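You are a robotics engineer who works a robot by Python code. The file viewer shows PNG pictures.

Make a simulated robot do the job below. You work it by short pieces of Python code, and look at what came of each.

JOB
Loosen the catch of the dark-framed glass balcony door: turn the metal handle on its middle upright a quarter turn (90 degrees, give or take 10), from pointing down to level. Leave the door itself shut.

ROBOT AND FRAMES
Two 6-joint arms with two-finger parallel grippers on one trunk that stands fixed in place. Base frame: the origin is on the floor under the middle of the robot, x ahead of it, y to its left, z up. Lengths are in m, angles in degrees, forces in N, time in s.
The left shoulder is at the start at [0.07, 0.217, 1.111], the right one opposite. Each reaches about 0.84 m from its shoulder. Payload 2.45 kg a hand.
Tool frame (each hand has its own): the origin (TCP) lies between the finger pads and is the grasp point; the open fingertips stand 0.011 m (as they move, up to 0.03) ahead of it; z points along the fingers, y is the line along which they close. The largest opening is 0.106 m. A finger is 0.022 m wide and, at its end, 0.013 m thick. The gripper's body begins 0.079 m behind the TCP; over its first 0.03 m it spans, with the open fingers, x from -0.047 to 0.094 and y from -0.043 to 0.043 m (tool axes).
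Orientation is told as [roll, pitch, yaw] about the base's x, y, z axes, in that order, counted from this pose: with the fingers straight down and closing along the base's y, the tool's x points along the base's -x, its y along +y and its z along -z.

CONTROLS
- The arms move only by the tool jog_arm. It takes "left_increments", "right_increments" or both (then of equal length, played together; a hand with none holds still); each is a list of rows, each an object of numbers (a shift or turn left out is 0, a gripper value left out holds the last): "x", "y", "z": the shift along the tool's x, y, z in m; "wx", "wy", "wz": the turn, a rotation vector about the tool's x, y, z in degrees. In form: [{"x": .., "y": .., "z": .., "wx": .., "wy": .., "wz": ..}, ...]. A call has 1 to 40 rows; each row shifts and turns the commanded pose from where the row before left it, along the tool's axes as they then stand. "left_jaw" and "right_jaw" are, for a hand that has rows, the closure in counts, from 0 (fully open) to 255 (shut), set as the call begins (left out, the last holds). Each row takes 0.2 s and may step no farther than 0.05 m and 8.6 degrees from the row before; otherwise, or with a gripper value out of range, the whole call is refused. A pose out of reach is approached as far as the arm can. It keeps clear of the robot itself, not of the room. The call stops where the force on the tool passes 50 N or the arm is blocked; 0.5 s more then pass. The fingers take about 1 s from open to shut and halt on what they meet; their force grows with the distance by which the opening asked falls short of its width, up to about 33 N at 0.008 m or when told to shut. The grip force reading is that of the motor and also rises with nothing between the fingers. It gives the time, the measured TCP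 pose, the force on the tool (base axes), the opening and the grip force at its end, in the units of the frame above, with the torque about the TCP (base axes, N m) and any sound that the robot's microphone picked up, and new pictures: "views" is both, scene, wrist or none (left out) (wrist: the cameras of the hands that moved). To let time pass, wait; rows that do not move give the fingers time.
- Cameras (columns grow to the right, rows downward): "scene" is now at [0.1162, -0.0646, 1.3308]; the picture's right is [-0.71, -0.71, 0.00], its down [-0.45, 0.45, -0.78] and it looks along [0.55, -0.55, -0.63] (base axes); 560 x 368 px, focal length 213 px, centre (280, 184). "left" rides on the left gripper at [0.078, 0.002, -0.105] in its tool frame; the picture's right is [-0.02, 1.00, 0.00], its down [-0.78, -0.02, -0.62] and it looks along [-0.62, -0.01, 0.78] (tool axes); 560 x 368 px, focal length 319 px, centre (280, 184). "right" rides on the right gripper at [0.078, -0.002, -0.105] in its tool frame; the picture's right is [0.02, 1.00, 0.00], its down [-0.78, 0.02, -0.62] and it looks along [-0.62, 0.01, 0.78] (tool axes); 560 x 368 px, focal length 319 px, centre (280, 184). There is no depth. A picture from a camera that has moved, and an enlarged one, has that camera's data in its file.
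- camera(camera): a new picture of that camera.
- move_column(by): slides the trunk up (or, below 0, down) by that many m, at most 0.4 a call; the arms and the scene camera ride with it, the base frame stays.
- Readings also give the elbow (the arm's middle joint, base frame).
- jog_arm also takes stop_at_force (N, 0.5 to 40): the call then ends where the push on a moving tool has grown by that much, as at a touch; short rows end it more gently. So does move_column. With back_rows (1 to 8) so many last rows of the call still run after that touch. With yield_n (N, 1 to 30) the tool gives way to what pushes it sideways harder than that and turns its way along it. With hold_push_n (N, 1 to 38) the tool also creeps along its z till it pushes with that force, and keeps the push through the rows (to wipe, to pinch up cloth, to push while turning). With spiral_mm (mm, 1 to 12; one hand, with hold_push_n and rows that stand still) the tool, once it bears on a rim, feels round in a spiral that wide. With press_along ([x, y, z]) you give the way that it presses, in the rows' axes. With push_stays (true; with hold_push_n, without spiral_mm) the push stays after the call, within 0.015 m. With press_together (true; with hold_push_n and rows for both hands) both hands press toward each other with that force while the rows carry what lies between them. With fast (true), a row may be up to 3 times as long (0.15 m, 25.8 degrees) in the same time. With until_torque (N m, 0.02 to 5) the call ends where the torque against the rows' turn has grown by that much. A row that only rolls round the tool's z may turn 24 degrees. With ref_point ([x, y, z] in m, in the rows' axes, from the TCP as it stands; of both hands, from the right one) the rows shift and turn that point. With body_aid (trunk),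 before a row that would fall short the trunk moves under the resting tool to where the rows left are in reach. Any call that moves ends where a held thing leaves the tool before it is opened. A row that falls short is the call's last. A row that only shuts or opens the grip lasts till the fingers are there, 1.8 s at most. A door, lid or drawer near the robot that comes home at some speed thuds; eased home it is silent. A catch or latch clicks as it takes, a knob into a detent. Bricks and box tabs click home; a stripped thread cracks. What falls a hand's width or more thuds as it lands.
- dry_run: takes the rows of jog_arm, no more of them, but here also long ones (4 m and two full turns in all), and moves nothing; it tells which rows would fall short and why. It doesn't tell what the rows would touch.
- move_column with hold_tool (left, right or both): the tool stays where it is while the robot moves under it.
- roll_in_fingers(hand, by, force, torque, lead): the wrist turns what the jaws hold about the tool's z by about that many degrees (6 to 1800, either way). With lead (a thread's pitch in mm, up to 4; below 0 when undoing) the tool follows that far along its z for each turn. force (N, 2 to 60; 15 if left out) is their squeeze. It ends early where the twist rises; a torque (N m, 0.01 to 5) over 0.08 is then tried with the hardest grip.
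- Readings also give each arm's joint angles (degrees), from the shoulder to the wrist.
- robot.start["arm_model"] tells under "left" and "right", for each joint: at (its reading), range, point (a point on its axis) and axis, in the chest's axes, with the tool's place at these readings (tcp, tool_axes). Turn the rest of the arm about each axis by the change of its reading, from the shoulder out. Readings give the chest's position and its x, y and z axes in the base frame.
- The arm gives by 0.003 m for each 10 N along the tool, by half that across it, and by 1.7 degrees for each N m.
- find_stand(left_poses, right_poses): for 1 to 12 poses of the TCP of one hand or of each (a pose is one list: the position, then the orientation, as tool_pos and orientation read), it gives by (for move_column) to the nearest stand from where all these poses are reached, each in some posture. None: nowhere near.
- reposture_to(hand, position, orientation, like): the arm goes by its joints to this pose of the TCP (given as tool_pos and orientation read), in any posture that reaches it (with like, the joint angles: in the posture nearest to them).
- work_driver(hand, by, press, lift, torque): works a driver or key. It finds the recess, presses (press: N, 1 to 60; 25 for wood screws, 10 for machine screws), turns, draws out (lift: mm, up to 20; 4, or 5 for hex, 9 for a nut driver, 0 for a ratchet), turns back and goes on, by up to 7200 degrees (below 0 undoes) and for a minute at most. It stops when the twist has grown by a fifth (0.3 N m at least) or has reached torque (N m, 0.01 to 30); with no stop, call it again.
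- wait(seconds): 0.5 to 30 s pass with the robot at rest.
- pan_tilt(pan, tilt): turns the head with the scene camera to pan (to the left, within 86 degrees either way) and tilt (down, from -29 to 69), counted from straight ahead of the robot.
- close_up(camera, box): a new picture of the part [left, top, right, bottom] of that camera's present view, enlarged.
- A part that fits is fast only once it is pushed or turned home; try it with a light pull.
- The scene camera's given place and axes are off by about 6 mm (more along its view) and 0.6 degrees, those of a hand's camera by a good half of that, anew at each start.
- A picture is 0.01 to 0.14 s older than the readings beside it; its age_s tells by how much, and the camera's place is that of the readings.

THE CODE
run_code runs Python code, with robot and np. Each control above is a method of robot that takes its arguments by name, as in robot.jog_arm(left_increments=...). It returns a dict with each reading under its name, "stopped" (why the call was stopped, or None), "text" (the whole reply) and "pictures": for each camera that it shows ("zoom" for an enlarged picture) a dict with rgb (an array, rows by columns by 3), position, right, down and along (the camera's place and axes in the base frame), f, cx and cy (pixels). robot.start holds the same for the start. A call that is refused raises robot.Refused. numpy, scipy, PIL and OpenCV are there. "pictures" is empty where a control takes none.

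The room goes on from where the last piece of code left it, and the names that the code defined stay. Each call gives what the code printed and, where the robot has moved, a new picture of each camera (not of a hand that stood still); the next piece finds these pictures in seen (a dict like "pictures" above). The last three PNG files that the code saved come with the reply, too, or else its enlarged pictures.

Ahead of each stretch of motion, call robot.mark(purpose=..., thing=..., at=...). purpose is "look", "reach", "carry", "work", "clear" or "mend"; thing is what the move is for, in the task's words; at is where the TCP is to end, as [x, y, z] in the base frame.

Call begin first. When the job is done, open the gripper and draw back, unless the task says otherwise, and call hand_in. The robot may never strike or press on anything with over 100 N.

Request:
begin()

```text
The code runs in /workdir/runs/start0.
time: 0.0
left_tool_pos: [0.4004, 0.3378, 1.1037]
left_orientation: [-0.1, 0.0, 0.0]
left_force: [-0.8, -0.3, 0.2]
left_ft_torque: [0.01, 0.0, -0.02]
left_finger_gap: 0.1061
left_grip_force: 0.0
left_joint angles: [4.4, 146.5, 0.0, 109.0, 146.0, -78.5, 10.5]
left_elbow: [0.0795, 0.3792, 1.3624]
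right_tool_pos: [0.3745, -0.474, 1.1715]
right_orientation: [-0.1, 0.1, 0.0]
right_force: [-1.0, 0.6, 0.2]
right_ft_torque: [0.02, 0.01, 0.0]
right_finger_gap: 0.1059
right_grip_force: 0.2
right_joint angles: [11.3, 129.9, 0.0, 88.5, 129.6, -102.2, -1.1]
right_elbow: [0.0619, -0.4438, 1.3062]
trunk travel left (down, up): [-0.584, 0.356]
chest position: [0.0013, -0.0001, 1.1107]
chest axes: [[1.0, -0.0004, -0.0018], [0.0004, 1.0, 0.0005], [0.0018, -0.0005, 1.0]]
head pan, tilt: [-45.0, 38.9]
at 0 s; pictures: scene, right, left
```

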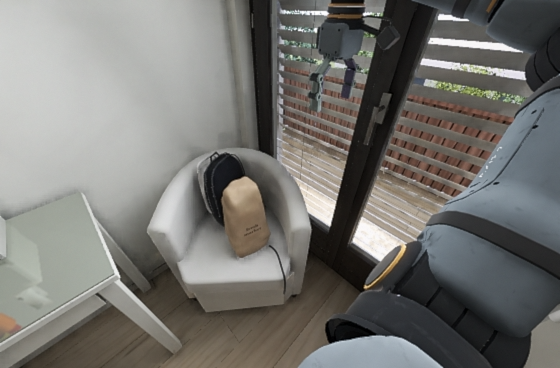

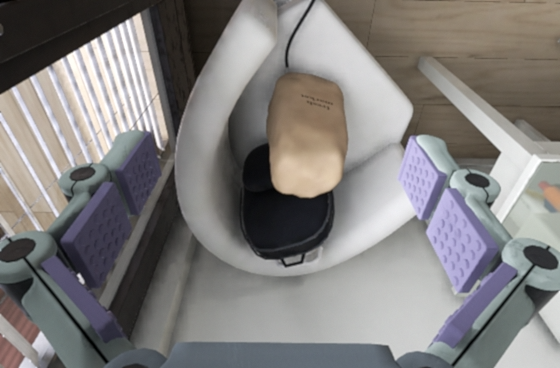

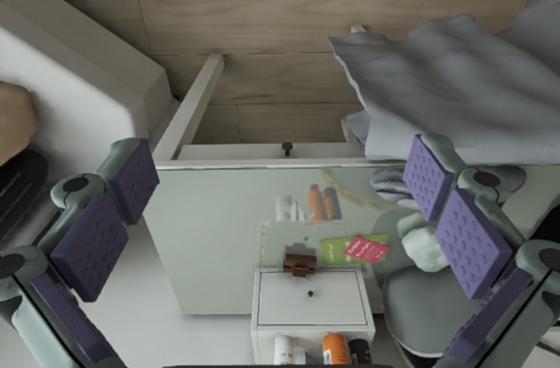

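```python
s=robot.start
print({k:v for k,v in s.items() if k not in('pictures','text')})
for k,p in s['pictures'].items():
    print(k,{a:b for a,b in p.items() if a!='rgb'})
z0=robot.close_up(camera='scene',box=[335,80,425,160])
print(z0['text'])
print({a:b for a,b in z0['pictures']['zoom'].items() if a!='rgb'}, z0['pictures']['zoom']['rgb'].shape)
z1=robot.close_up(camera='scene',box=[230,0,500,300])
```

```text
{'stopped': None, 'time': 0.0, 'left_tool_pos': [0.4004, 0.3378, 1.1037], 'left_orientation': [-0.1, 0.0, 0.0], 'left_force': [-0.8, -0.3, 0.2], 'left_ft_torque': [0.01, 0.0, -0.02], 'left_finger_gap': 0.1061, 'left_grip_force': 0.0, 'left_joint angles': [4.4, 146.5, 0.0, 109.0, 146.0, -78.5, 10.5], 'left_elbow': [0.0795, 0.3792, 1.3624], 'right_tool_pos': [0.3745, -0.474, 1.1715], 'right_orientation': [-0.1, 0.1, 0.0], 'right_force': [-1.0, 0.6, 0.2], 'right_ft_torque': [0.02, 0.01, 0.0], 'right_finger_gap': 0.1059, 'right_grip_force': 0.2, 'right_joint angles': [11.3, 129.9, 0.0, 88.5, 129.6, -102.2, -1.1], 'right_elbow': [0.0619, -0.4438, 1.3062], 'trunk travel left (down, up)': [-0.584, 0.356], 'chest position': [0.0013, -0.0001, 1.1107], 'chest axes': [[1.0, -0.0004, -0.0018], [0.0004, 1.0, 0.0005], [0.0018, -0.0005, 1.0]], 'head pan, tilt': [-45.0, 38.9], 'arm_model': {'left': {'at': [4.44, 146.54, 0.0, 108.99, 145.96, -78.46, 10.51], 'range': [[-66.0, 170.0], [-23.0, 147.0], [0.0, 0.0], [2.0, 144.0], [-164.0, 164.0], [-115.0, 55.0], [-172.0, 172.0]], 'point': [[0.068, 0.1482, 0.0005], [0.068, 0.2172, 0.0005], [0.0621, 0.2665, 0.0747], [0.0778, 0.3814, 0.2502], [0.185, 0.3783, 0.2541], [0.3963, 0.3389, 0.2112], [0.3966, 0.3388, 0.1562]], 'axis': [[0.0, -1.0, 0.0005], [0.9969, 0.0, 0.0793], [0.0, 0.0, 0.0], [0.0437, 0.834, -0.55], [-0.9641, 0.1795, 0.1956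], [-0.1828, -0.9831, 0.0012], [-0.0043, 0.002, 1.0]], 'slides': [False, False, False, False, False, False, False], 'tcp': [0.3973, 0.3385, -0.0058], 'tool_axes': [[-1.0, 0.0003, -0.0043], [0.0004, 1.0, -0.002], [0.0043, -0.002, -1.0]]}, 'right': {'at': [11.34, 129.87, 0.0, 88.53, 129.64, -102.22, -1.14], 'range': [[-66.0, 170.0], [-23.0, 147.0], [0.0, 0.0], [2.0, 144.0], [-164.0, 164.0], [-115.0, 55.0], [-172.0, 172.0]], 'point': [[0.068, -0.1471, 0.0006], [0.068, -0.2162, 0.0007], [0.0566, -0.2847, 0.0568], [0.0591, -0.4445, 0.1936], [0.1553, -0.4692, 0.2342], [0.3694, -0.4735, 0.2812], [0.3696, -0.4735, 0.2262]], 'axis': [[0.0, -1.0, 0.0005], [-0.9801, -0.0001, -0.1984], [0.0, 0.0, 0.0], [-0.1523, 0.6414, 0.752], [0.9765, -0.0196, 0.2144], [-0.0201, -0.9998, 0.0004], [0.0028, -0.0004, -1.0]], 'slides': [False, False, False, False, False, False, False], 'tcp': [0.37, -0.4736, 0.0642], 'tool_axes': [[-1.0, 0.0003, -0.0028], [0.0003, 1.0, -0.0004], [0.0028, -0.0004, -1.0]]}}}
scene {'position': array([ 0.1162, -0.0646,  1.3308]), 'right': array([-0.7079, -0.7063,  0.001 ]), 'down': array([-0.4454,  0.4453, -0.7768]), 'along': array([ 0.5482, -0.5503, -0.6298]), 'f': 212.9, 'cx': 280.0, 'cy': 184.0, 'age_s': 0.028}
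right {'position': array([ 0.2976, -0.4755,  1.2783]), 'right': array([-0.022 ,  0.9998,  0.0014]), 'down': array([0.7838, 0.0163, 0.6209]), 'along': array([ 0.6207,  0.0148, -0.7839]), 'f': 318.6, 'cx': 280.0, 'cy': 184.0, 'age_s': 0.029}
left {'position': array([0.3238, 0.3379, 1.2091]), 'right': array([ 0.0213,  0.9998, -0.0013]), 'down': array([ 0.7817, -0.0159,  0.6233]), 'along': array([ 0.6232, -0.0143, -0.7819]), 'f': 318.6, 'cx': 280.0, 'cy': 184.0, 'age_s': 0.046}
4.60 times; it has an f, cx and cy of its own
{'position': array([ 0.1162, -0.0646,  1.3308]), 'right': array([-0.7079, -0.7063,  0.001 ]), 'down': array([-0.4454,  0.4453, -0.7768]), 'along': array([ 0.5482, -0.5503, -0.6298]), 'f': 979.4, 'cx': -180.0, 'cy': 478.4, 'age_s': 0.028} (368, 560, 3)
at 0 s; pictures: 002_zoom.png, 003_zoom.png
```

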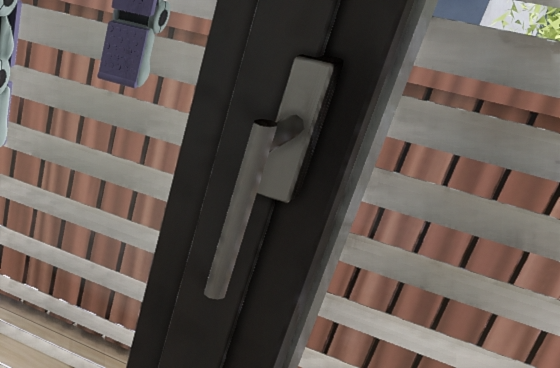

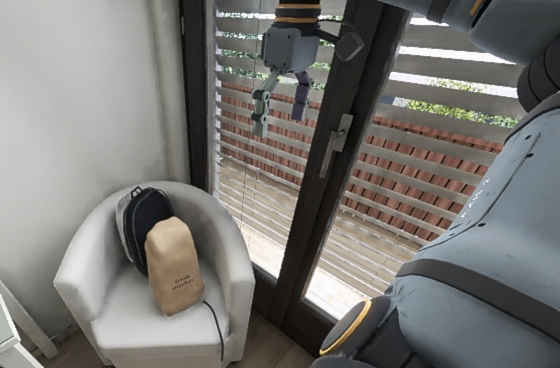

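```python
z2=robot.close_up(camera='scene',box=[290,215,400,305])
z3=robot.close_up(camera='scene',box=[350,85,410,150])
z4=robot.close_up(camera='right',box=[0,0,280,184])
for z in (z2,z3,z4):
    print({a:b for a,b in z['pictures']['zoom'].items() if a!='rgb'})
```

```text
{'position': array([ 0.1162, -0.0646,  1.3308]), 'right': array([-0.7079, -0.7063,  0.001 ]), 'down': array([-0.4454,  0.4453, -0.7768]), 'along': array([ 0.5482, -0.5503, -0.6298]), 'f': 870.6, 'cx': 14.2, 'cy': -126.8, 'age_s': 0.028}
{'position': array([ 0.1162, -0.0646,  1.3308]), 'right': array([-0.7079, -0.7063,  0.001 ]), 'down': array([-0.4454,  0.4453, -0.7768]), 'along': array([ 0.5482, -0.5503, -0.6298]), 'f': 1205.4, 'cx': -286.2, 'cy': 560.5, 'age_s': 0.028}
{'position': array([ 0.2976, -0.4755,  1.2783]), 'right': array([-0.022 ,  0.9998,  0.0014]), 'down': array([0.7838, 0.0163, 0.6209]), 'along': array([ 0.6207,  0.0148, -0.7839]), 'f': 637.2, 'cx': 560.0, 'cy': 368.0, 'age_s': 0.029}
at 0 s; pictures: 004_zoom.png, 005_zoom.png, 006_zoom.png
```

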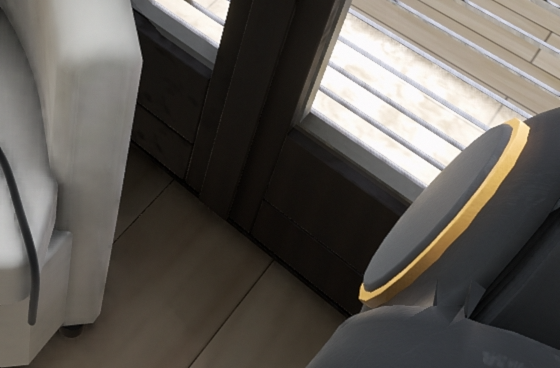

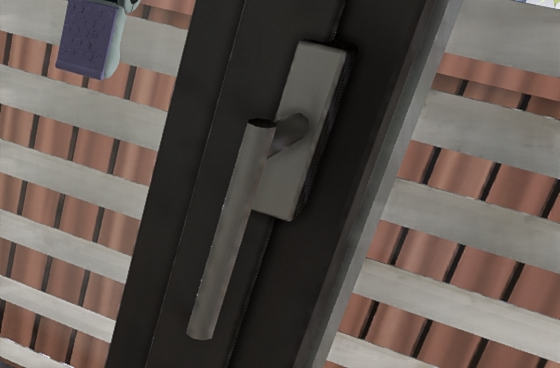

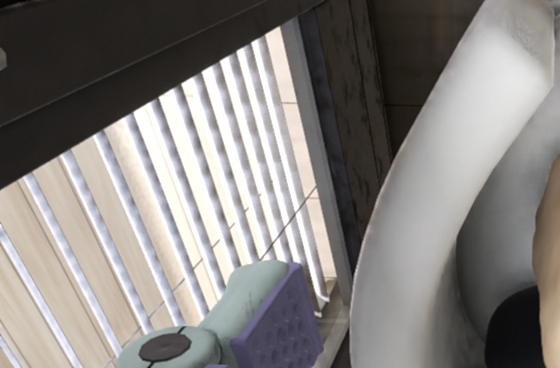

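```python
from PIL import Image
def ray(p,u,v):
    d=p['along']+p['right']*(u-p['cx'])/p['f']+p['down']*(v-p['cy'])/p['f']
    return np.array(p['position']),d/np.linalg.norm(d)
def onplane(p,u,v,n,c):
    o,d=ray(p,u,v); n=np.array(n,float); return o+d*(c-o@n)/(d@n)
def tri(*rs):
    A=np.zeros((3,3));b=np.zeros(3)
    for o,d in rs:
        M=np.eye(3)-np.outer(d,d);A+=M;b+=M@o
    x=np.linalg.solve(A,b)
    return x,[np.linalg.norm(np.cross(x-o,d)) for o,d in rs]
def proj(p,X):
    v=np.array(X)-p['position'];z=v@p['along']
    return np.array([p['cx']+p['f']*(v@p['right'])/z,p['cy']+p['f']*(v@p['down'])/z])
P2=z2['pictures']['zoom'];P3=z3['pictures']['zoom'];P4=z4['pictures']['zoom']
for uv in [(135,143),(183,180),(235,226),(275,259),(345,313)]:
    print(uv,onplane(P2,*uv,[0,0,1],0))
print('floor boards')
for uv in [(172,181),(116,238),(272,262),(190,366)]:
    print(uv,onplane(P2,*uv,[0,0,1],0))
print('right cam floor')
for uv in [(366,2),(383,100),(391,155)]:
    print(uv,onplane(P4,*uv,[0,0,1],0))
print(tri(ray(P3,199,335),ray(P4,0,58)))
z5=robot.close_up(camera='right',box=[0,0,93,61])
def bright(p,name,g=0.5):
    Image.fromarray((255*(p['rgb']/255.)**g).astype(np.uint8)).resize((1120,736),Image.LANCZOS).save(name)
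bright(P2,'a.png');bright(P4,'b.png');bright(z5['pictures']['zoom'],'c.png')
```

```text
(135, 143) [ 0.59315374 -0.84483647  0.        ]
(183, 180) [ 0.4903683  -0.84585766  0.        ]
(235, 226) [ 0.38137883 -0.83824501  0.        ]
(275, 259) [ 3.05847471e-01 -8.36169842e-01  2.22044605e-16]
(345, 313) [ 0.18681223 -0.83783823  0.        ]
floor boards
(172, 181) [ 5.02404324e-01 -8.31189470e-01  2.22044605e-16]
(116, 238) [ 0.50462684 -0.68640337  0.        ]
(272, 262) [ 0.30655975 -0.82864333  0.        ]
(190, 366) [ 0.30678639 -0.61327502  0.        ]
right cam floor
(366, 2) [ 0.49612124 -0.81044388  0.        ]
(383, 100) [ 6.60942344e-01 -8.05369943e-01 -2.22044605e-16]
(391, 155) [ 0.76742085 -0.80520892  0.        ]
(array([ 0.36297382, -0.70815623,  0.99029365]), [np.float64(0.003562763505776844), np.float64(0.0035627635057769377)])
at 0 s; pictures: a.png, b.png, c.png
```

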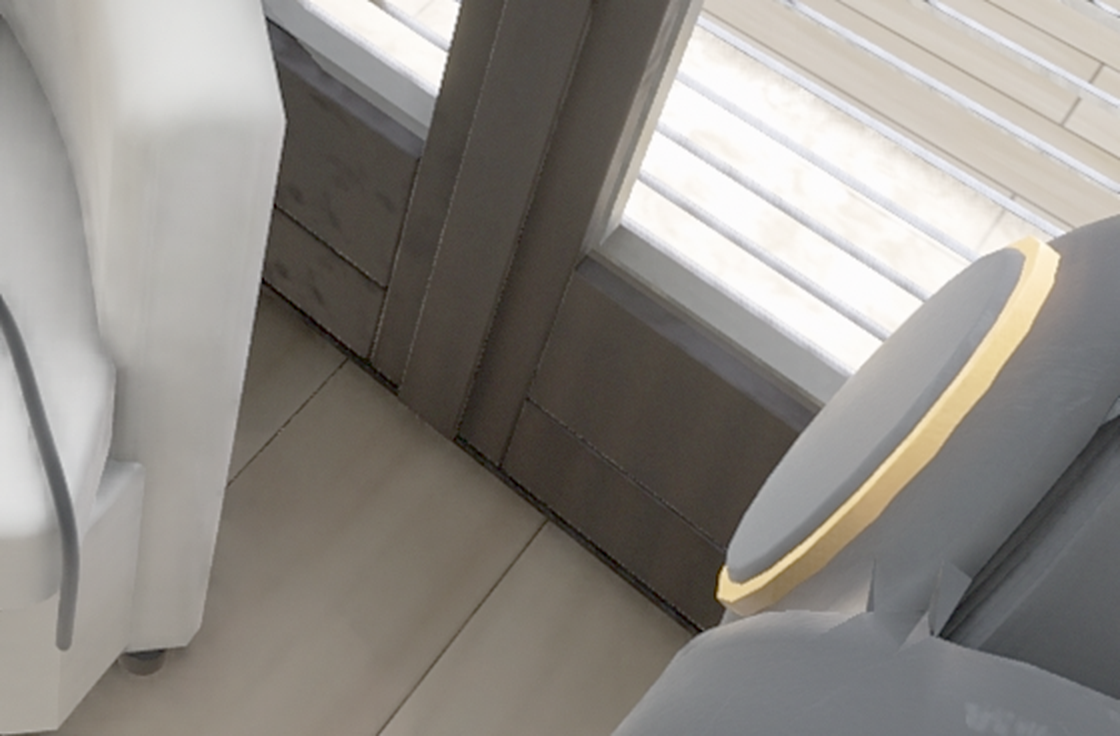

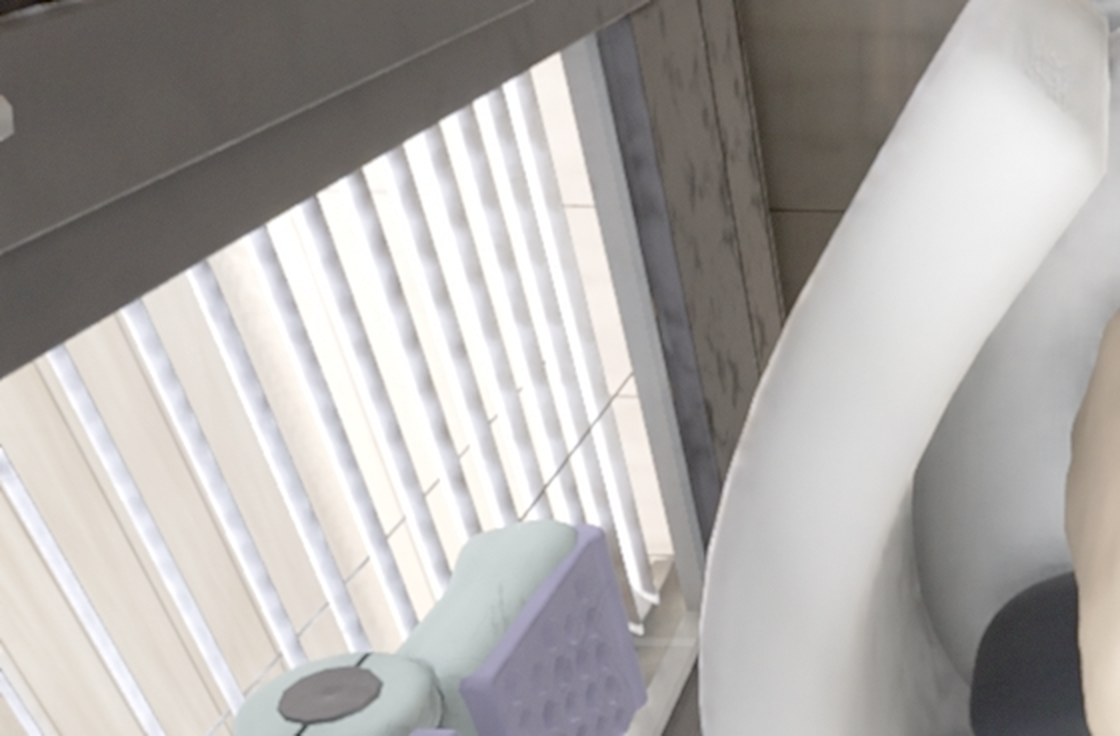

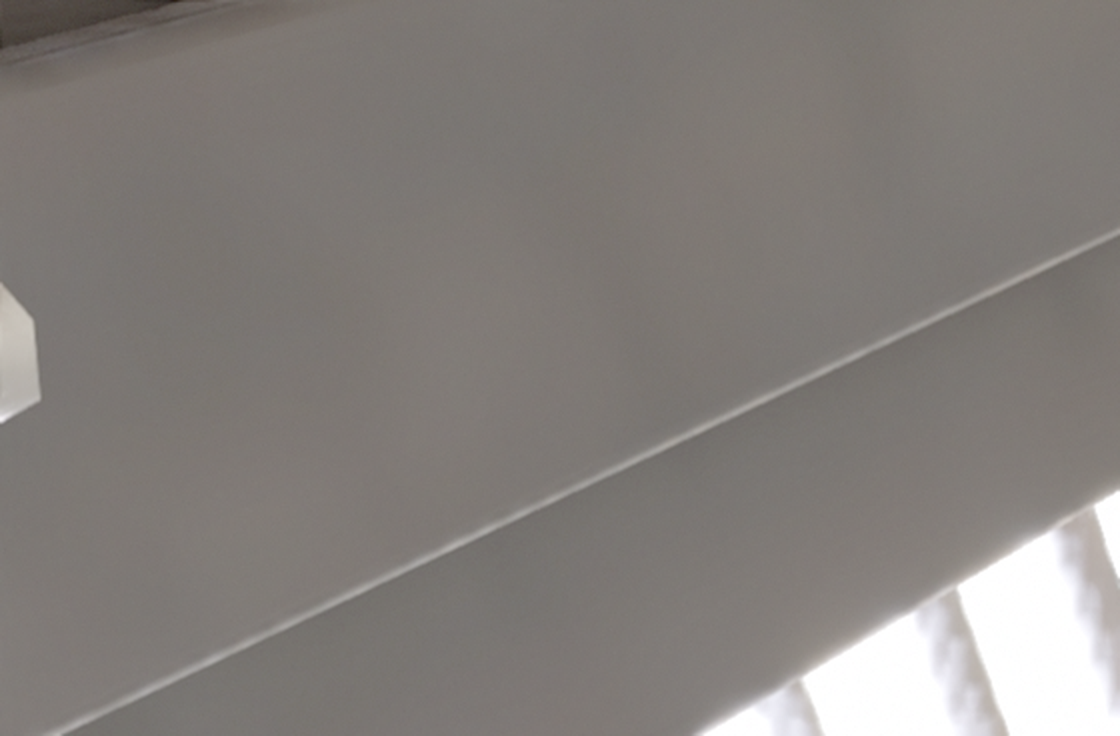

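```python
from scipy.spatial.transform import Rotation as Rot, Slerp
from scipy.optimize import least_squares
np.set_printoptions(precision=4,suppress=True)
for y in (-0.708,-0.72,-0.73):
    print(y,'top',onplane(P3,261,123,[0,1,0],y),'tip',onplane(P3,199,335,[0,1,0],y))
    x=onplane(P3,261,123,[0,1,0],y)[0]
    print('  neck base',onplane(P3,298,127,[1,0,0],x))
am=s['arm_model']['right']
C0=np.array(s['chest position']);CA=np.array(s['chest axes']).T
def fk(q,pts=False):
    R=np.eye(3);t=np.zeros(3);P=[]
    for i in range(7):
        a=np.array(am['axis'][i]);p=np.array(am['point'][i])
        P.append(C0+CA@(R@p+t))
        if np.linalg.norm(a)<.5: continue
        Ri=Rot.from_rotvec(a/np.linalg.norm(a)*np.radians(q[i]-am['at'][i])).as_matrix()
        t=R@(p-Ri@p)+t;R=R@Ri
    pos=C0+CA@(R@np.array(am['tcp'])+t);RR=CA@R@np.array(am['tool_axes']).T
    return (pos,RR,P) if pts else (pos,RR)
idx=[0,1,3,4,5,6];rg=np.array(am['range'])[idx]
def ik(pos,R,q0):
    def full(x):
        q=np.zeros(7);q[idx]=x;return q
    def f(x):
        p,r=fk(full(x));return np.r_[p-pos,0.2*Rot.from_matrix(r@R.T).as_rotvec()]
    r=least_squares(f,np.clip(np.array(q0)[idx],rg[:,0]+.01,rg[:,1]-.01),bounds=(rg[:,0],rg[:,1]))
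    return full(r.x),np.linalg.norm(r.fun)
R0=np.diag([-1.,1,-1])
def o2R(o): return Rot.from_euler('xyz',o,degrees=True).as_matrix()@R0
def R2o(R): return Rot.from_matrix(R@R0.T).as_euler('xyz',degrees=True)
print(fk(s['right_joint angles']))
Rup=np.array([[0,0,1],[-1,0,0],[0,-1,0]],float).T
Rdn=np.array([[0,0,-1],[1,0,0],[0,-1,0]],float).T
piv=np.array([0.365,-0.715,1.115]);g=np.array([0.365,-0.715,1.05])
rng=np.random.default_rng(0)
for nm,Rg in (('up',Rup),('dn',Rdn)):
    sols=[]
    for k in range(30):
        q0=np.zeros(7);q0[idx]=rng.uniform(rg[:,0],rg[:,1])
        q,e=ik(g,Rg,q0)
        if e<1e-3 and not any(np.abs(q-x).max()<2 for x in sols): sols.append(q)
    for q in sols:
        print(nm,q.round(0),'elbow',fk(q,True)[2][3])
        for sg in (1,-1):
            qq=q
            for a in range(10,91,10):
                Ry=Rot.from_rotvec([0,np.radians(a*sg),0]).as_matrix()
                qq,e=ik(piv+Ry@(g-piv),Ry@Rg,qq)
            print('    end',sg,qq.round(0),round(e,4))
        qq,e=ik(g+[0,0.12,0],Rg,q);print('    pre',qq.round(0),round(e,4))
```

```text
-0.708 top [ 0.3583 -0.708   1.1143] tip [ 0.3591 -0.708   0.9915]
  neck base [ 0.3583 -0.7623  1.0989]
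-0.72 top [ 0.3628 -0.72    1.1103] tip [ 0.3637 -0.72    0.9852]
  neck base [ 0.3628 -0.7753  1.0946]
-0.73 top [ 0.3666 -0.73    1.1069] tip [ 0.3674 -0.73    0.9799]
  neck base [ 0.3666 -0.7861  1.091 ]
(array([ 0.3713, -0.4741,  1.174 ]), array([[-1.   ,  0.002,  0.001],
       [ 0.002,  1.   , -0.001],
       [-0.001, -0.001, -1.   ]]))
at 0 s; pictures: none, as the robot has not moved
```

```python
piv=np.array([0.361,-0.715,1.097]);g=np.array([0.361,-0.715,1.04])
for nm,Rg in (('up',Rup),('dn',Rdn)):
    print(nm,np.linalg.det(Rg),R2o(Rg))
    for a in (-90,-45,0,45,90):
        Ry=Rot.from_rotvec([0,np.radians(a),0]).as_matrix()
        res=[]
        for k in range(12):
            q0=np.zeros(7);q0[idx]=rng.uniform(rg[:,0],rg[:,1])
            res.append(ik(piv+Ry@(g-piv),Ry@Rg,q0))
        res.sort(key=lambda r:r[1])
        print(a,res[0][0].round(0),round(res[0][1],4))
    for sg in (1,-1):
        poses=[list(g+[0,0.06,0])+list(R2o(Rg))]
        for a in (0,30,60,90):
            Ry=Rot.from_rotvec([0,np.radians(a*sg),0]).as_matrix()
            poses.append(list(piv+Ry@(g-piv))+list(R2o(Ry@Rg)))
        poses=[[float(v) for v in p] for p in poses]
        print(sg,robot.find_stand(right_poses=poses)['text'])
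```

```text
solution.py:74: UserWarning: Gimbal lock detected. Setting third angle to zero since it is not possible to uniquely determine all angles.
up 1.0 [-90.  90.   0.]
-90 [ -2.  90.   0.  98.  -0. -99.   2.] 0.0025
-45 [  -9.   90.    0.   98.   -0. -100.  -36.] 0.011
0 [ -14.   90.    0.   98.   -0. -105.  -76.] 0.0357
45 [ -12.   90.    0.   97.   -0. -111. -123.] 0.0652
90 [  -7.   93.    0.   97.    3. -113. -172.] 0.0809
1 by: -0.3
-1 by: 0.2
dn 1.0 [-90. -90.   0.]
-90 [  -7.   96.    0.   98.    6.  -98. -172.] 0.0035
-45 [  -9.   90.    0.   98.   -0. -100.  144.] 0.0111
0 [ -14.   90.    0.   98.   -0. -105.  104.] 0.0357
45 [ -12.   90.    0.   97.   -0. -111.   57.] 0.0652
90 [  -3.   90.    0.   97.   -0. -113.    3.] 0.0805
1 by: -0.3
-1 by: -0.3
at 0 s; pictures: scene
```

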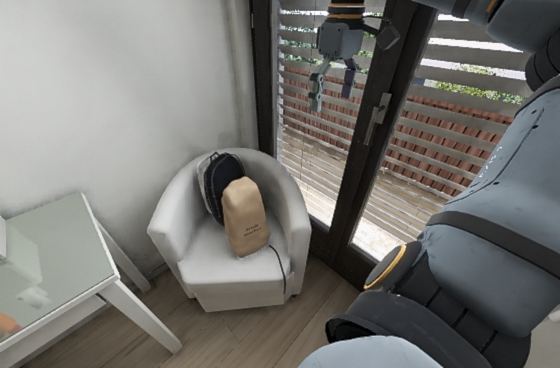

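```python
import warnings;warnings.filterwarnings('ignore')
def margin(q): return np.min(np.r_[q[idx]-rg[:,0],rg[:,1]-q[idx]])
for dz in (-0.35,-0.3,-0.25,-0.2,0.2,0.25,0.3,0.35):
  D=np.array([0,0,dz])
  for nm,Rg in (('up',Rup),('dn',Rdn)):
    sols=[]
    for k in range(12):
        q0=np.zeros(7);q0[idx]=rng.uniform(rg[:,0],rg[:,1])
        q,e=ik(g-D,Rg,q0)
        if e<1e-3 and not any(np.abs(q-x).max()<2 for x in sols): sols.append(q)
    for q in sols:
        print(dz,nm,q.round(0),'elbow',fk(q,True)[2][3]+D)
        for sg in (1,-1):
            qq=q
            for a in range(15,91,15):
                Ry=Rot.from_rotvec([0,np.radians(a*sg),0]).as_matrix()
                qq,e=ik(piv+Ry@(g-piv)-D,Ry@Rg,qq)
            print('    end',sg,qq.round(0),round(e,4))
        qq,e=ik(g+[0,0.1,0]-D,Rg,q);print('    pre',qq.round(0),round(e,4))
```

```text
-0.35 up [  14.  126.    0.   87.   36.  -87. -106.] elbow [ 0.0567 -0.4582  0.9365]
    end 1 [   7.  134.    0.   81.   37.  -91. -172.] 0.0928
    end -1 [ -7. 143.   0.  63.  56. -74. -15.] 0.0
    pre [ 14. 137.   0. 100.  48. -97. -97.] 0.0
-0.35 up [  74.   54.    0.   87.  -36.  -87. -162.] elbow [ 0.2437 -0.4582  0.7408]
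    end 1 [   7.  134.    0.   81.   37.  -91. -172.] 0.0928
    end -1 [ 95.  37.   0.  63. -56. -74. -73.] 0.0
    pre [  73.   43.    0.  100.  -48.  -97. -171.] 0.0
-0.35 dn [ 74.  54.   0.  87. -36. -87.  18.] elbow [ 0.2439 -0.4581  0.7408]
    end 1 [ 87.  52.   0.  85. -38. -86. -84.] 0.0
    end -1 [ 95.  37.   0.  63. -56. -74. 107.] 0.0
    pre [ 73.  43.   0. 100. -48. -97.   9.] 0.0
-0.35 dn [ 14. 126.   0.  87.  36. -87.  74.] elbow [ 0.0568 -0.4581  0.9367]
    end 1 [ 23. 128.   0.  85.  38. -86. -26.] 0.0
    end -1 [ -7. 143.   0.  63.  56. -74. 165.] 0.0
    pre [ 14. 137.   0. 100.  48. -97.  83.] 0.0
-0.3 up [  56.   68.    0.   94.  -22.  -94. -147.] elbow [ 0.1774 -0.4925  0.7733]
    end 1 [   8.  130.    0.   85.   36.  -96. -172.] 0.087
    end -1 [ 82.  43.   0.  74. -49. -79. -70.] 0.0
    pre [  59.   53.    0.  108.  -38. -104. -160.] 0.0
-0.3 up [  20.  112.    0.   94.   22.  -94. -109.] elbow [ 0.0582 -0.4925  0.9252]
    end 1 [   8.  130.    0.   85.   36.  -96. -172.] 0.087
    end -1 [ -4. 137.   0.  74.  49. -79.  -9.] 0.0
    pre [  17.  127.    0.  108.   38. -104.  -96.] 0.0
-0.3 dn [ 20. 112.   0.  94.  22. -94.  71.] elbow [ 0.0582 -0.4924  0.9256]
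    end 1 [ 33. 111.   0.  94.  21. -94. -32.] 0.0
    end -1 [ -3. 137.   0.  74.  49. -79. 171.] 0.0
    pre [  17.  127.    0.  108.   38. -104.   84.] 0.0
-0.3 dn [ 56.  68.   0.  94. -22. -94.  33.] elbow [ 0.1777 -0.4924  0.7733]
    end 1 [ 33. 111.   0.  94.  21. -94. -32.] 0.0
    end -1 [ 82.  43.   0.  74. -49. -79. 110.] 0.0
    pre [  59.   53.    0.  108.  -38. -104.   20.] 0.0
0.2 up [-15.  56.   0.  88. -34. -88. -74.] elbow [ 0.056  -0.4633  1.1431]
    end 1 [ -42.   90.    0.   98.   -0. -103. -138.] 0.0239
    end -1 [  0.  53.   0.  85. -38. -86.   3.] 0.0
    pre [-15.  44.   0. 102. -47. -98. -84.] 0.0
0.2 dn [-15.  56.   0.  88. -34. -88. 106.] elbow [ 0.0561 -0.4633  1.1431]
    end 1 [ -42.   90.    0.   98.   -0. -103.   42.] 0.0238
    end -1 [  6.  49.   0.  83. -39. -88. 172.] 0.028
    pre [-15.  44.   0. 102. -47. -98.  96.] 0.0
0.25 up [ -9.  46.   0.  79. -44. -82. -73.] elbow [ 0.0651 -0.4311  1.1532]
    end 1 [ -45.   86.    0.   98.   -4.  -98. -135.] 0.0
    end -1 [  2.  45.   0.  78. -45. -81.   6.] 0.0
    pre [-12.  36.   0.  93. -54. -92. -80.] 0.0
0.25 dn [ -9.  46.   0.  79. -44. -82. 107.] elbow [ 0.0651 -0.4311  1.1532]
    end 1 [-45.  86.   0.  98.  -4. -98.  45.] 0.0
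    end -1 [  7.  45.   0.  78. -42. -84. 172.] 0.04
    pre [-12.  36.   0.  93. -54. -92. 100.] 0.0
0.3 up [ -4.  39.   0.  67. -54. -76. -68.] elbow [ 0.0839 -0.4022  1.1774]
    end 1 [ -27.   58.    0.   89.  -32.  -89. -153.] 0.0
    end -1 [  6.  39.   0.  68. -53. -76.  12.] 0.0
    pre [ -9.  29.   0.  82. -61. -86. -75.] 0.0
0.3 dn [ -4.  39.   0.  67. -54. -76. 112.] elbow [ 0.0839 -0.4022  1.1774]
    end 1 [-27.  58.   0.  89. -32. -89.  27.] 0.0
    end -1 [  8.  41.   0.  73. -43. -80. 172.] 0.0538
    pre [ -9.  29.   0.  82. -61. -86. 105.] 0.0
0.35 up [  4.  33.   0.  51. -64. -70. -60.] elbow [ 0.1158 -0.3767  1.2131]
    end 1 [ -19.   46.    0.   79.  -44.  -82. -153.] 0.0
    end -1 [ 11.  34.   0.  55. -61. -71.  20.] 0.0
    pre [ -4.  24.   0.  69. -67. -82. -67.] 0.0
0.35 dn [  4.  33.   0.  51. -63. -70. 120.] elbow [ 0.1158 -0.3767  1.2131]
    end 1 [-19.  46.   0.  79. -44. -82.  27.] 0.0
    end -1 [  8.  38.   0.  67. -43. -76. 172.] 0.069
    pre [ -4.  24.   0.  69. -67. -82. 113.] 0.0
at 0 s; pictures: none, as the robot has not moved
```

```python
robot.mark(purpose='look',thing='room under the left hand before lowering the trunk',at=s['left_tool_pos'])
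r=robot.pan_tilt(pan=45,tilt=42)
print(r['text'])
PL=r['pictures']['scene']
zl=robot.close_up(camera='scene',box=[140,90,420,274])['pictures']['zoom']
zl2=robot.close_up(camera='left',box=[280,0,560,184])['pictures']['zoom']
```

```text
time: 2.0
left_tool_pos: [0.4007, 0.3368, 1.1033]
left_orientation: [0.0, 0.0, 0.0]
left_force: [0.6, 0.2, 0.0]
left_ft_torque: [-0.01, -0.03, 0.0]
left_finger_gap: 0.1061
left_grip_force: 0.1
left_joint angles: [4.4, 146.5, 0.0, 109.0, 145.9, -78.5, 10.5]
left_elbow: [0.0788, 0.3803, 1.3601]
right_tool_pos: [0.3748, -0.4739, 1.1716]
right_orientation: [-0.1, 0.2, 0.0]
right_force: [0.2, 0.0, -0.3]
right_ft_torque: [0.0, -0.02, 0.01]
right_finger_gap: 0.1059
right_grip_force: 0.1
right_joint angles: [11.2, 129.9, 0.0, 88.4, 129.7, -102.2, -1.2]
right_elbow: [0.0605, -0.4433, 1.3042]
trunk travel left (down, up): [-0.584, 0.356]
chest position: [0.0014, -0.0001, 1.1107]
chest axes: [[1.0, 0.0, -0.0019], [0.0, 1.0, 0.0004], [0.0019, -0.0004, 1.0]]
head pan, tilt: [44.9, 42.0]
at 2 s; pictures: scene, 014_zoom.png, 015_zoom.png
```

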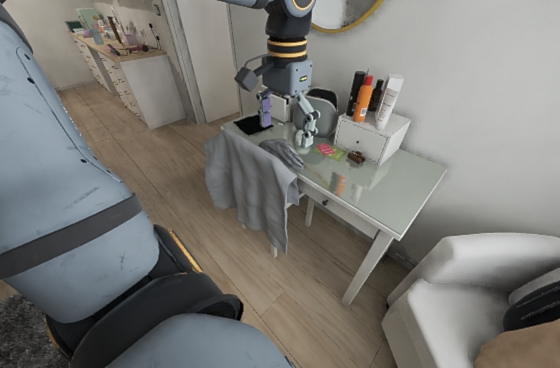

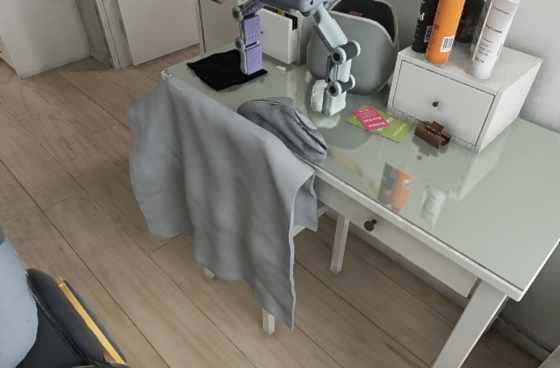

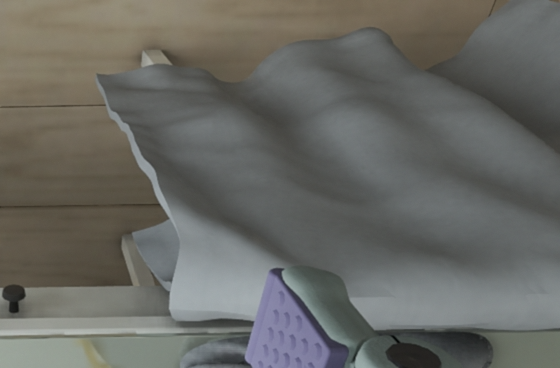

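```python
print('cloth low corner',tri(ray(zl,292,329),ray(zl2,98,75)))
print('cloth top corner',tri(ray(zl,313,171),ray(zl2,171,312)))
print('drawer knob',tri(ray(zl,369,226),ray(zl2,14,292)))
qs=np.array(s['right_joint angles'])
for dz in (-0.15,-0.2,-0.25,-0.3,-0.33):
  D=np.array([0,0,dz])
  for lean in (0,10,15,20,25,30):
    Rg=Rot.from_rotvec([np.radians(lean),0,0]).as_matrix()@Rdn
    q,e=ik(g-D,Rg,[14,126,0,87,36,-87,74]);qq=q;em=e
    for a in range(15,106,15):
        Ry=Rot.from_rotvec([0,np.radians(a),0]).as_matrix()
        qq,e=ik(piv+Ry@(g-piv)-D,Ry@Rg,qq);em=max(em,e)
        if a==90:q9=qq
    print(dz,lean,Rg[:,2].round(2),q.round(0),q9.round(0),round(em,4))
```

```text
cloth low corner (array([0.5586, 0.4651, 0.2693]), [np.float64(0.003776024962057667), np.float64(0.00377602496205773)])
cloth top corner (array([0.5973, 0.4603, 0.8039]), [np.float64(0.004786994945394836), np.float64(0.004786994945395045)])
drawer knob (array([0.6357, 0.342 , 0.7099]), [np.float64(0.0051984862354610166), np.float64(0.005198486235460821)])
-0.15 0 [ 0. -1.  0.] [  15.   90.    0.   98.    0. -105.   75.] [  30.   90.    0.   98.    0. -109.  -30.] 0.0598
-0.15 10 [ 0.   -0.98 -0.17] [  22.   90.    0.   97.   10. -106.   70.] [  27.   90.    0.   97.   -5. -112.  -27.] 0.0347
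-0.15 15 [ 0.   -0.97 -0.26] [  25.   90.    0.   96.   14. -107.   68.] [  25.   90.    0.   96.   -7. -114.  -27.] 0.0223
-0.15 20 [ 0.   -0.94 -0.34] [  28.   90.    0.   95.   18. -108.   66.] [  25.   88.    0.   95.  -11. -115.  -28.] 0.0162
-0.15 25 [ 0.   -0.91 -0.42] [  30.   90.    0.   94.   22. -108.   64.] [  30.   81.    0.   94.  -23. -115.  -34.] 0.0123
-0.15 30 [ 0.   -0.87 -0.5 ] [  33.   90.    0.   93.   26. -109.   62.] [  -2.  116.    0.   85.   27. -115.    0.] 0.0158
-0.2 0 [ 0. -1.  0.] [  24.   90.    0.   98.    0. -103.   66.] [  38.   90.    0.   98.    0. -106.  -38.] 0.0434
-0.2 10 [ 0.   -0.98 -0.17] [  30.   90.    0.   97.    9. -105.   62.] [  34.   90.    0.   97.   -6. -109.  -35.] 0.0181
-0.2 15 [ 0.   -0.97 -0.26] [  32.   90.    0.   97.   13. -106.   60.] [  33.   90.    0.   97.   -8. -110.  -34.] 0.0055
-0.2 20 [ 0.   -0.94 -0.34] [  28.   98.    0.   95.   26. -104.   66.] [  19.  104.    0.   94.    7. -113.  -20.] 0.0
-0.2 25 [ 0.   -0.91 -0.42] [  22.  108.    0.   92.   42. -100.   71.] [   9.  114.    0.   90.   19. -114.  -10.] 0.0
-0.2 30 [ 0.   -0.87 -0.5 ] [ 18. 114.   0.  88.  52. -97.  73.] [   1.  120.    0.   84.   28. -115.   -4.] 0.0005
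-0.25 0 [ 0. -1.  0.] [  32.   90.    0.   98.    0. -100.   58.] [  45.   90.    0.   98.    0. -101.  -45.] 0.0232
-0.25 10 [ 0.   -0.98 -0.17] [ 23. 107.   0.  95.  26. -99.  70.] [  29.  104.    0.   96.    9. -105.  -29.] 0.0
-0.25 15 [ 0.   -0.97 -0.26] [ 19. 114.   0.  92.  38. -96.  73.] [  19.  114.    0.   92.   19. -106.  -19.] 0.0
-0.25 20 [ 0.   -0.94 -0.34] [ 16. 119.   0.  88.  48. -94.  74.] [  12.  120.    0.   88.   25. -108.  -13.] 0.0
-0.25 25 [ 0.   -0.91 -0.42] [ 14. 123.   0.  84.  57. -93.  73.] [   5.  124.    0.   83.   31. -109.   -9.] 0.0
-0.25 30 [ 0.   -0.87 -0.5 ] [ 11. 126.   0.  80.  65. -91.  71.] [  -1.  128.    0.   78.   35. -110.   -7.] 0.0
-0.3 0 [ 0. -1.  0.] [ 20. 112.   0.  94.  22. -94.  71.] [ 33. 111.   0.  94.  21. -94. -32.] 0.0009
-0.3 10 [ 0.   -0.98 -0.17] [ 15. 123.   0.  88.  42. -91.  74.] [ 19. 123.   0.  88.  29. -98. -20.] 0.0
-0.3 15 [ 0.   -0.97 -0.26] [ 13. 127.   0.  84.  51. -90.  73.] [  13.  127.    0.   84.   32. -100.  -16.] 0.0
-0.3 20 [ 0.   -0.94 -0.34] [ 10. 130.   0.  80.  59. -88.  71.] [   7.  130.    0.   80.   36. -102.  -14.] 0.0
-0.3 25 [ 0.   -0.91 -0.42] [  8. 133.   0.  75.  67. -87.  69.] [   1.  133.    0.   75.   39. -103.  -12.] 0.0
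-0.3 30 [ 0.   -0.87 -0.5 ] [  5. 135.   0.  69.  75. -87.  66.] [  -4.  135.    0.   69.   42. -105.  -11.] 0.0
-0.33 0 [ 0. -1.  0.] [ 16. 121.   0.  90.  31. -90.  74.] [ 27. 122.   0.  89.  32. -89. -27.] 0.0
-0.33 10 [ 0.   -0.98 -0.17] [ 12. 129.   0.  83.  49. -87.  73.] [ 15. 129.   0.  83.  36. -94. -20.] 0.0
-0.33 15 [ 0.   -0.97 -0.26] [  9. 132.   0.  79.  57. -86.  71.] [ 10. 132.   0.  79.  38. -96. -17.] 0.0
-0.33 20 [ 0.   -0.94 -0.34] [  7. 135.   0.  74.  65. -85.  69.] [  4. 135.   0.  74.  41. -98. -15.] 0.0
-0.33 25 [ 0.   -0.91 -0.42] [  4. 137.   0.  68.  73. -85.  65.] [  -1.  137.    0.   69.   43. -100.  -14.] 0.0
-0.33 30 [ 0.   -0.87 -0.5 ] [  1. 139.   0.  62.  80. -85.  61.] [  -7.  139.    0.   63.   45. -102.  -14.] 0.0
at 2 s; pictures: none, as the robot has not moved
```

```python
robot.mark(purpose='look',thing='metal handle of the balcony door',at=s['right_tool_pos'])
r=robot.pan_tilt(pan=-62,tilt=18)
PS=r['pictures']['scene']
c=proj(PS,[0.361,-0.73,1.06]);print(c,PS['position'])
P6=robot.close_up(camera='scene',box=[int(c[0]-46),int(c[1]-32),int(c[0]+46),int(c[1]+32)])['pictures']['zoom']
S0=s['pictures']['scene'];RR0=s['pictures']['right']
foot=onplane(P2,72,336,[0,0,1],0);print('chair foot',foot)
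print('arm top corner',onplane(P2,141,62,[0,1,0],onplane(P2,98,321,[0,0,1],0.04)[1]),onplane(P2,98,321,[0,0,1],0.04))
print('bag top',tri(ray(S0,240,183),ray(RR0,305,175)))
for dz,lean in ((-0.3,10),(-0.32,5),(-0.34,0)):
    D=np.array([0,0,dz]);Rg=Rot.from_rotvec([np.radians(lean),0,0]).as_matrix()@Rdn
    qq,e=ik(g-D,Rg,[14,126,0,87,36,-87,74])
    for a in range(15,91,15):
        Ry=Rot.from_rotvec([0,np.radians(-a),0]).as_matrix()
        qq,e=ik(piv+Ry@(g-piv)-D,Ry@Rg,qq)
    print(dz,lean,qq.round(0),e)
```

```text
[299.8037 205.7485] [ 0.099  -0.088   1.3658]
chair foot [ 0.4537 -0.5247  0.    ]
arm top corner [ 0.4218 -0.5528  0.6308] [ 0.4309 -0.5528  0.04  ]
bag top (array([ 0.667 , -0.4148,  0.8065]), [np.float64(0.01529751536596), np.float64(0.015297515365960041)])
-0.3 10 [  7. 131.   0.  81.  43. -74. 167.] 4.537413118091891e-09
-0.32 5 [  0. 137.   0.  74.  49. -74. 168.] 1.5733425245420172e-08
-0.34 0 [ -6. 142.   0.  65.  55. -75. 166.] 5.067682128586239e-10
at 4 s; pictures: scene, 018_zoom.png
```

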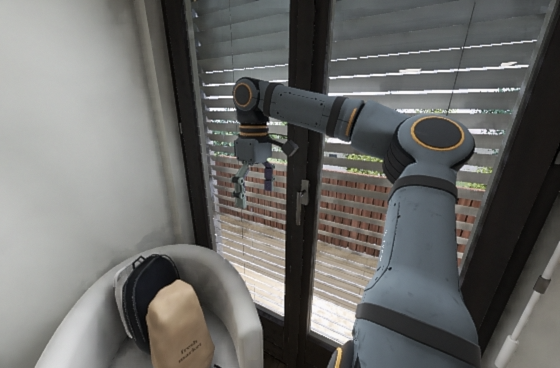

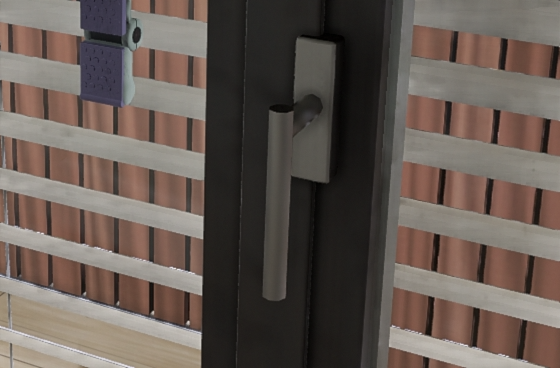

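```python
print('top',tri(ray(P6,281,109),ray(P3,261,123)),'tip',tri(ray(P6,274,296),ray(P3,199,335)))
robot.mark(purpose='reach',thing='metal handle of the balcony door',at=[0.375,-0.474,0.852])
r=robot.move_column(by=-0.32)
print(r['text'])
PS2=robot.camera(camera='scene')['pictures']['scene']
c=proj(PS2,[0.361,-0.73,1.06]);print(c,PS2['position'])
P7=robot.close_up(camera='scene',box=[int(c[0]-50),int(c[1]-35),int(c[0]+50),int(c[1]+35)])['pictures']['zoom']
```

```text
top (array([ 0.3902, -0.7917,  1.0864]), [np.float64(0.00047291175485484195), np.float64(0.0004729117548546036)]) tip (array([ 0.3925, -0.7953,  0.9457]), [np.float64(0.0005020754983305424), np.float64(0.0005020754983305099)])
time: 8.8
left_tool_pos: [0.4009, 0.3378, 0.7837]
left_orientation: [0.0, 0.0, 0.0]
left_force: [-0.4, 0.4, 0.2]
left_ft_torque: [0.01, 0.01, -0.02]
left_finger_gap: 0.1061
left_grip_force: 0.0
left_joint angles: [4.3, 146.6, 0.0, 108.8, 146.0, -78.5, 10.4]
left_elbow: [0.083, 0.3798, 1.0428]
right_tool_pos: [0.3743, -0.4735, 0.8535]
right_orientation: [-0.1, 0.2, -0.1]
right_force: [0.4, 0.2, 0.0]
right_ft_torque: [-0.01, 0.02, -0.02]
right_finger_gap: 0.1059
right_grip_force: 0.0
right_joint angles: [11.2, 130.0, 0.0, 88.4, 129.7, -102.2, -1.2]
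right_elbow: [0.0618, -0.4424, 0.9845]
trunk travel left (down, up): [-0.264, 0.676]
chest position: [0.0019, -0.0, 0.7922]
chest axes: [[1.0, 0.0, -0.0018], [0.0, 1.0, 0.0005], [0.0018, -0.0005, 1.0]]
head pan, tilt: [-62.0, 18.0]
[302.7287 109.922 ] [ 0.0983 -0.0879  1.0466]
at 9 s; pictures: scene, right, left, 022_zoom.png
```

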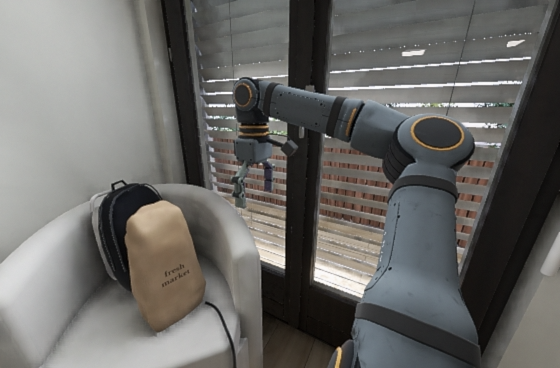

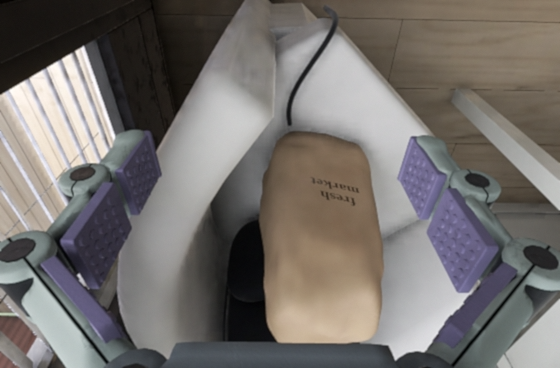

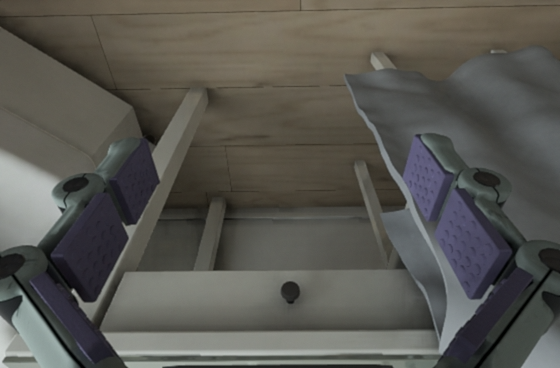

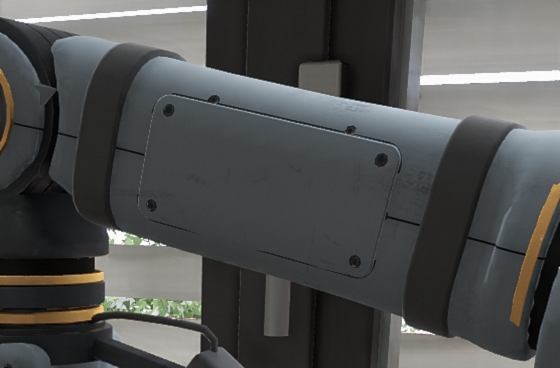

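```python
tip,e=tri(ray(P6,274,296),ray(P7,276,336));print('tip',tip,e)
print('plate TL',tri(ray(P6,297,37),ray(P7,300,62)),'TR',tri(ray(P6,335,42),ray(P7,341,63)))
top=onplane(P6,281,109,[0,1,0],tip[1]);print('top',top)
print('neck base',onplane(P6,311,107,[1,0,0],top[0]))
print('width',np.linalg.norm(onplane(P6,266,200,[0,1,0],tip[1])-onplane(P6,290,201,[0,1,0],tip[1])))
```

```text
tip [ 0.3724 -0.7493  0.9735] [np.float64(0.001378891015904143), np.float64(0.0013788910159041688)]
plate TL (array([ 0.3821, -0.7978,  1.1358]), [np.float64(0.0013306268259993329), np.float64(0.0013306268259994424)]) TR (array([ 0.3576, -0.8032,  1.1345]), [np.float64(0.0016621333327455083), np.float64(0.001662133332745336)])
top [ 0.373  -0.7493  1.1035]
neck base [ 0.373  -0.8005  1.0882]
width 0.016702351154021213
at 9 s; pictures: none, as the robot has not moved
```

```python
def rows_from(poses):
    out=[]
    for (p0,Ra),(p1,Rb) in zip(poses[:-1],poses[1:]):
        d=Ra.T@(p1-p0);w=np.degrees(Rot.from_matrix(Ra.T@Rb).as_rotvec())
        out.append(dict(zip(('x','y','z','wx','wy','wz'),map(float,np.r_[d,w]))))
    return out
def ease(n,a=0.25):
    t=(np.arange(n)+.5)/n;v=np.minimum(1,np.minimum(t,1-t)/a);return np.r_[0,np.cumsum(v)/v.sum()]
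def cur(r): return np.array(r['right_tool_pos']),o2R(r['right_orientation'])
p0,Ra=cur(r)
pre=np.array([0.370,-0.635,1.032])
w0=p0-0.217*Ra[:,2];w1=pre-0.217*Rdn[:,2]
ax=np.cross(Ra[:,2],Rdn[:,2]);sw=ax/np.linalg.norm(ax)*np.arccos(Ra[:,2]@Rdn[:,2])
tw=Rot.from_matrix((Rot.from_rotvec(sw).as_matrix()@Ra).T@Rdn).as_rotvec()
poses=[];q=np.array(r['right_joint angles']);D=np.array(r['chest position'])-C0
for t in ease(20):
    R=Rot.from_rotvec(sw*t).as_matrix()@Ra@Rot.from_rotvec(tw*t).as_matrix()
    p=w0+(w1-w0)*t+0.217*R[:,2];poses.append((p,R))
    q,e=ik(p-D,R,q);print(p,q.round(0),round(e,4))
rows=rows_from(poses)
print(max(np.linalg.norm([a['wx'],a['wy'],a['wz']]) for a in rows))
print(robot.dry_run(right_increments=rows)['text'])
```

```text
[ 0.3743 -0.4735  0.8535] [  11.  130.    0.   88.  130. -102.   -1.] 0.0
[ 0.3743 -0.4754  0.8533] [  11.  130.    0.   88.  129. -102.   -1.] 0.0
[ 0.3742 -0.4811  0.8527] [  11.  130.    0.   89.  127. -102.    1.] 0.0
[ 0.374  -0.4906  0.8522] [  11.  130.    0.   89.  124. -101.    4.] 0.0
[ 0.3738 -0.5038  0.8525] [  11.  130.    0.   90.  120. -101.    8.] 0.0
[ 0.3735 -0.5204  0.8546] [  11.  130.    0.   91.  114. -101.   13.] 0.0
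[ 0.3732 -0.5383  0.859 ] [  12.  129.    0.   92.  108. -101.   19.] 0.0
[ 0.3729 -0.5553  0.8657] [  12.  129.    0.   93.  102. -100.   24.] 0.0
[ 0.3726 -0.5713  0.8745] [  12.  129.    0.   94.   96. -100.   30.] 0.0
[ 0.3723 -0.586   0.8853] [  13.  129.    0.   95.   90. -100.   36.] 0.0
[ 0.372  -0.5991  0.8979] [  13.  129.    0.   96.   84. -100.   42.] 0.0
[ 0.3717 -0.6106  0.9122] [  13.  129.    0.   97.   78. -100.   47.] 0.0
[ 0.3714 -0.6203  0.928 ] [  13.  128.    0.   98.   72. -100.   53.] 0.0
[ 0.3712 -0.6279  0.9451] [  14.  128.    0.   99.   66. -100.   59.] 0.0
[ 0.3709 -0.6335  0.9633] [  14.  128.    0.  100.   60. -100.   64.] 0.0
[ 0.3706 -0.6368  0.9823] [  14.  128.    0.  101.   54. -100.   70.] 0.0
[ 0.3704 -0.6378  1.    ] [  14.  128.    0.  101.   48. -100.   75.] 0.0
[ 0.3702 -0.6373  1.0139] [  14.  128.    0.  102.   44. -100.   79.] 0.0
[ 0.3701 -0.6363  1.0239] [  14.  128.    0.  102.   41. -100.   81.] 0.0
[ 0.37   -0.6354  1.03  ] [  14.  128.    0.  103.   39. -100.   83.] 0.0
[ 0.37  -0.635  1.032] [  14.  128.    0.  103.   39. -100.   83.] 0.0
8.483371785276928
every row is in reach
at 9 s; pictures: scene
```

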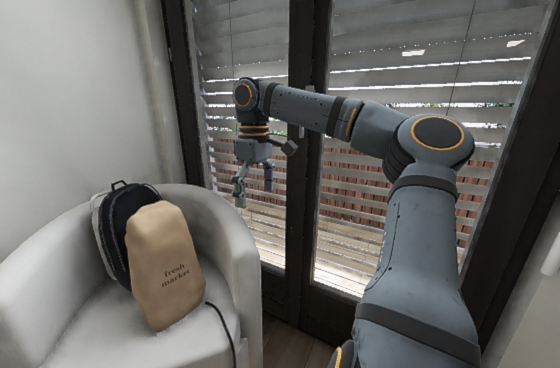

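```python
robot.mark(purpose='reach',thing='metal handle of the balcony door',at=pre.tolist())
r=robot.jog_arm(right_increments=rows,right_jaw=110,views='both')
print(r['text'])
H1=r['pictures']['right']
print(proj(H1,tip),proj(H1,top))
Image.fromarray(H1['rgb']).resize((1120,736),Image.LANCZOS).save('a.png')
```

```text
time: 14.2
left_tool_pos: [0.4006, 0.3379, 0.7832]
left_orientation: [0.0, 0.0, 0.0]
left_force: [0.7, 1.2, 0.4]
left_ft_torque: [-0.02, -0.01, 0.01]
left_finger_gap: 0.1061
left_grip_force: 0.1
left_joint angles: [4.3, 146.5, 0.0, 108.9, 145.9, -78.4, 10.5]
left_elbow: [0.083, 0.3798, 1.0428]
right_tool_pos: [0.3691, -0.6352, 1.0326]
right_orientation: [58.7, -89.6, -148.6]
right_force: [0.1, -0.3, 0.2]
right_ft_torque: [0.01, 0.0, -0.01]
right_finger_gap: 0.0606
right_grip_force: 0.1
right_joint angles: [15.5, 127.3, 0.0, 103.0, 38.2, -100.1, 82.9]
right_elbow: [0.0494, -0.4543, 0.9735]
right joints allow a turn about the tool's z of: [90.0, -250.0]
trunk travel left (down, up): [-0.264, 0.676]
chest position: [0.0019, -0.0, 0.7921]
chest axes: [[1.0, 0.0, -0.0018], [0.0, 1.0, 0.0005], [0.0018, -0.0005, 1.0]]
head pan, tilt: [-62.0, 18.0]
[285.061  -23.9451] [281.7603 162.3321]
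at 14 s; pictures: scene, right, a.png
```

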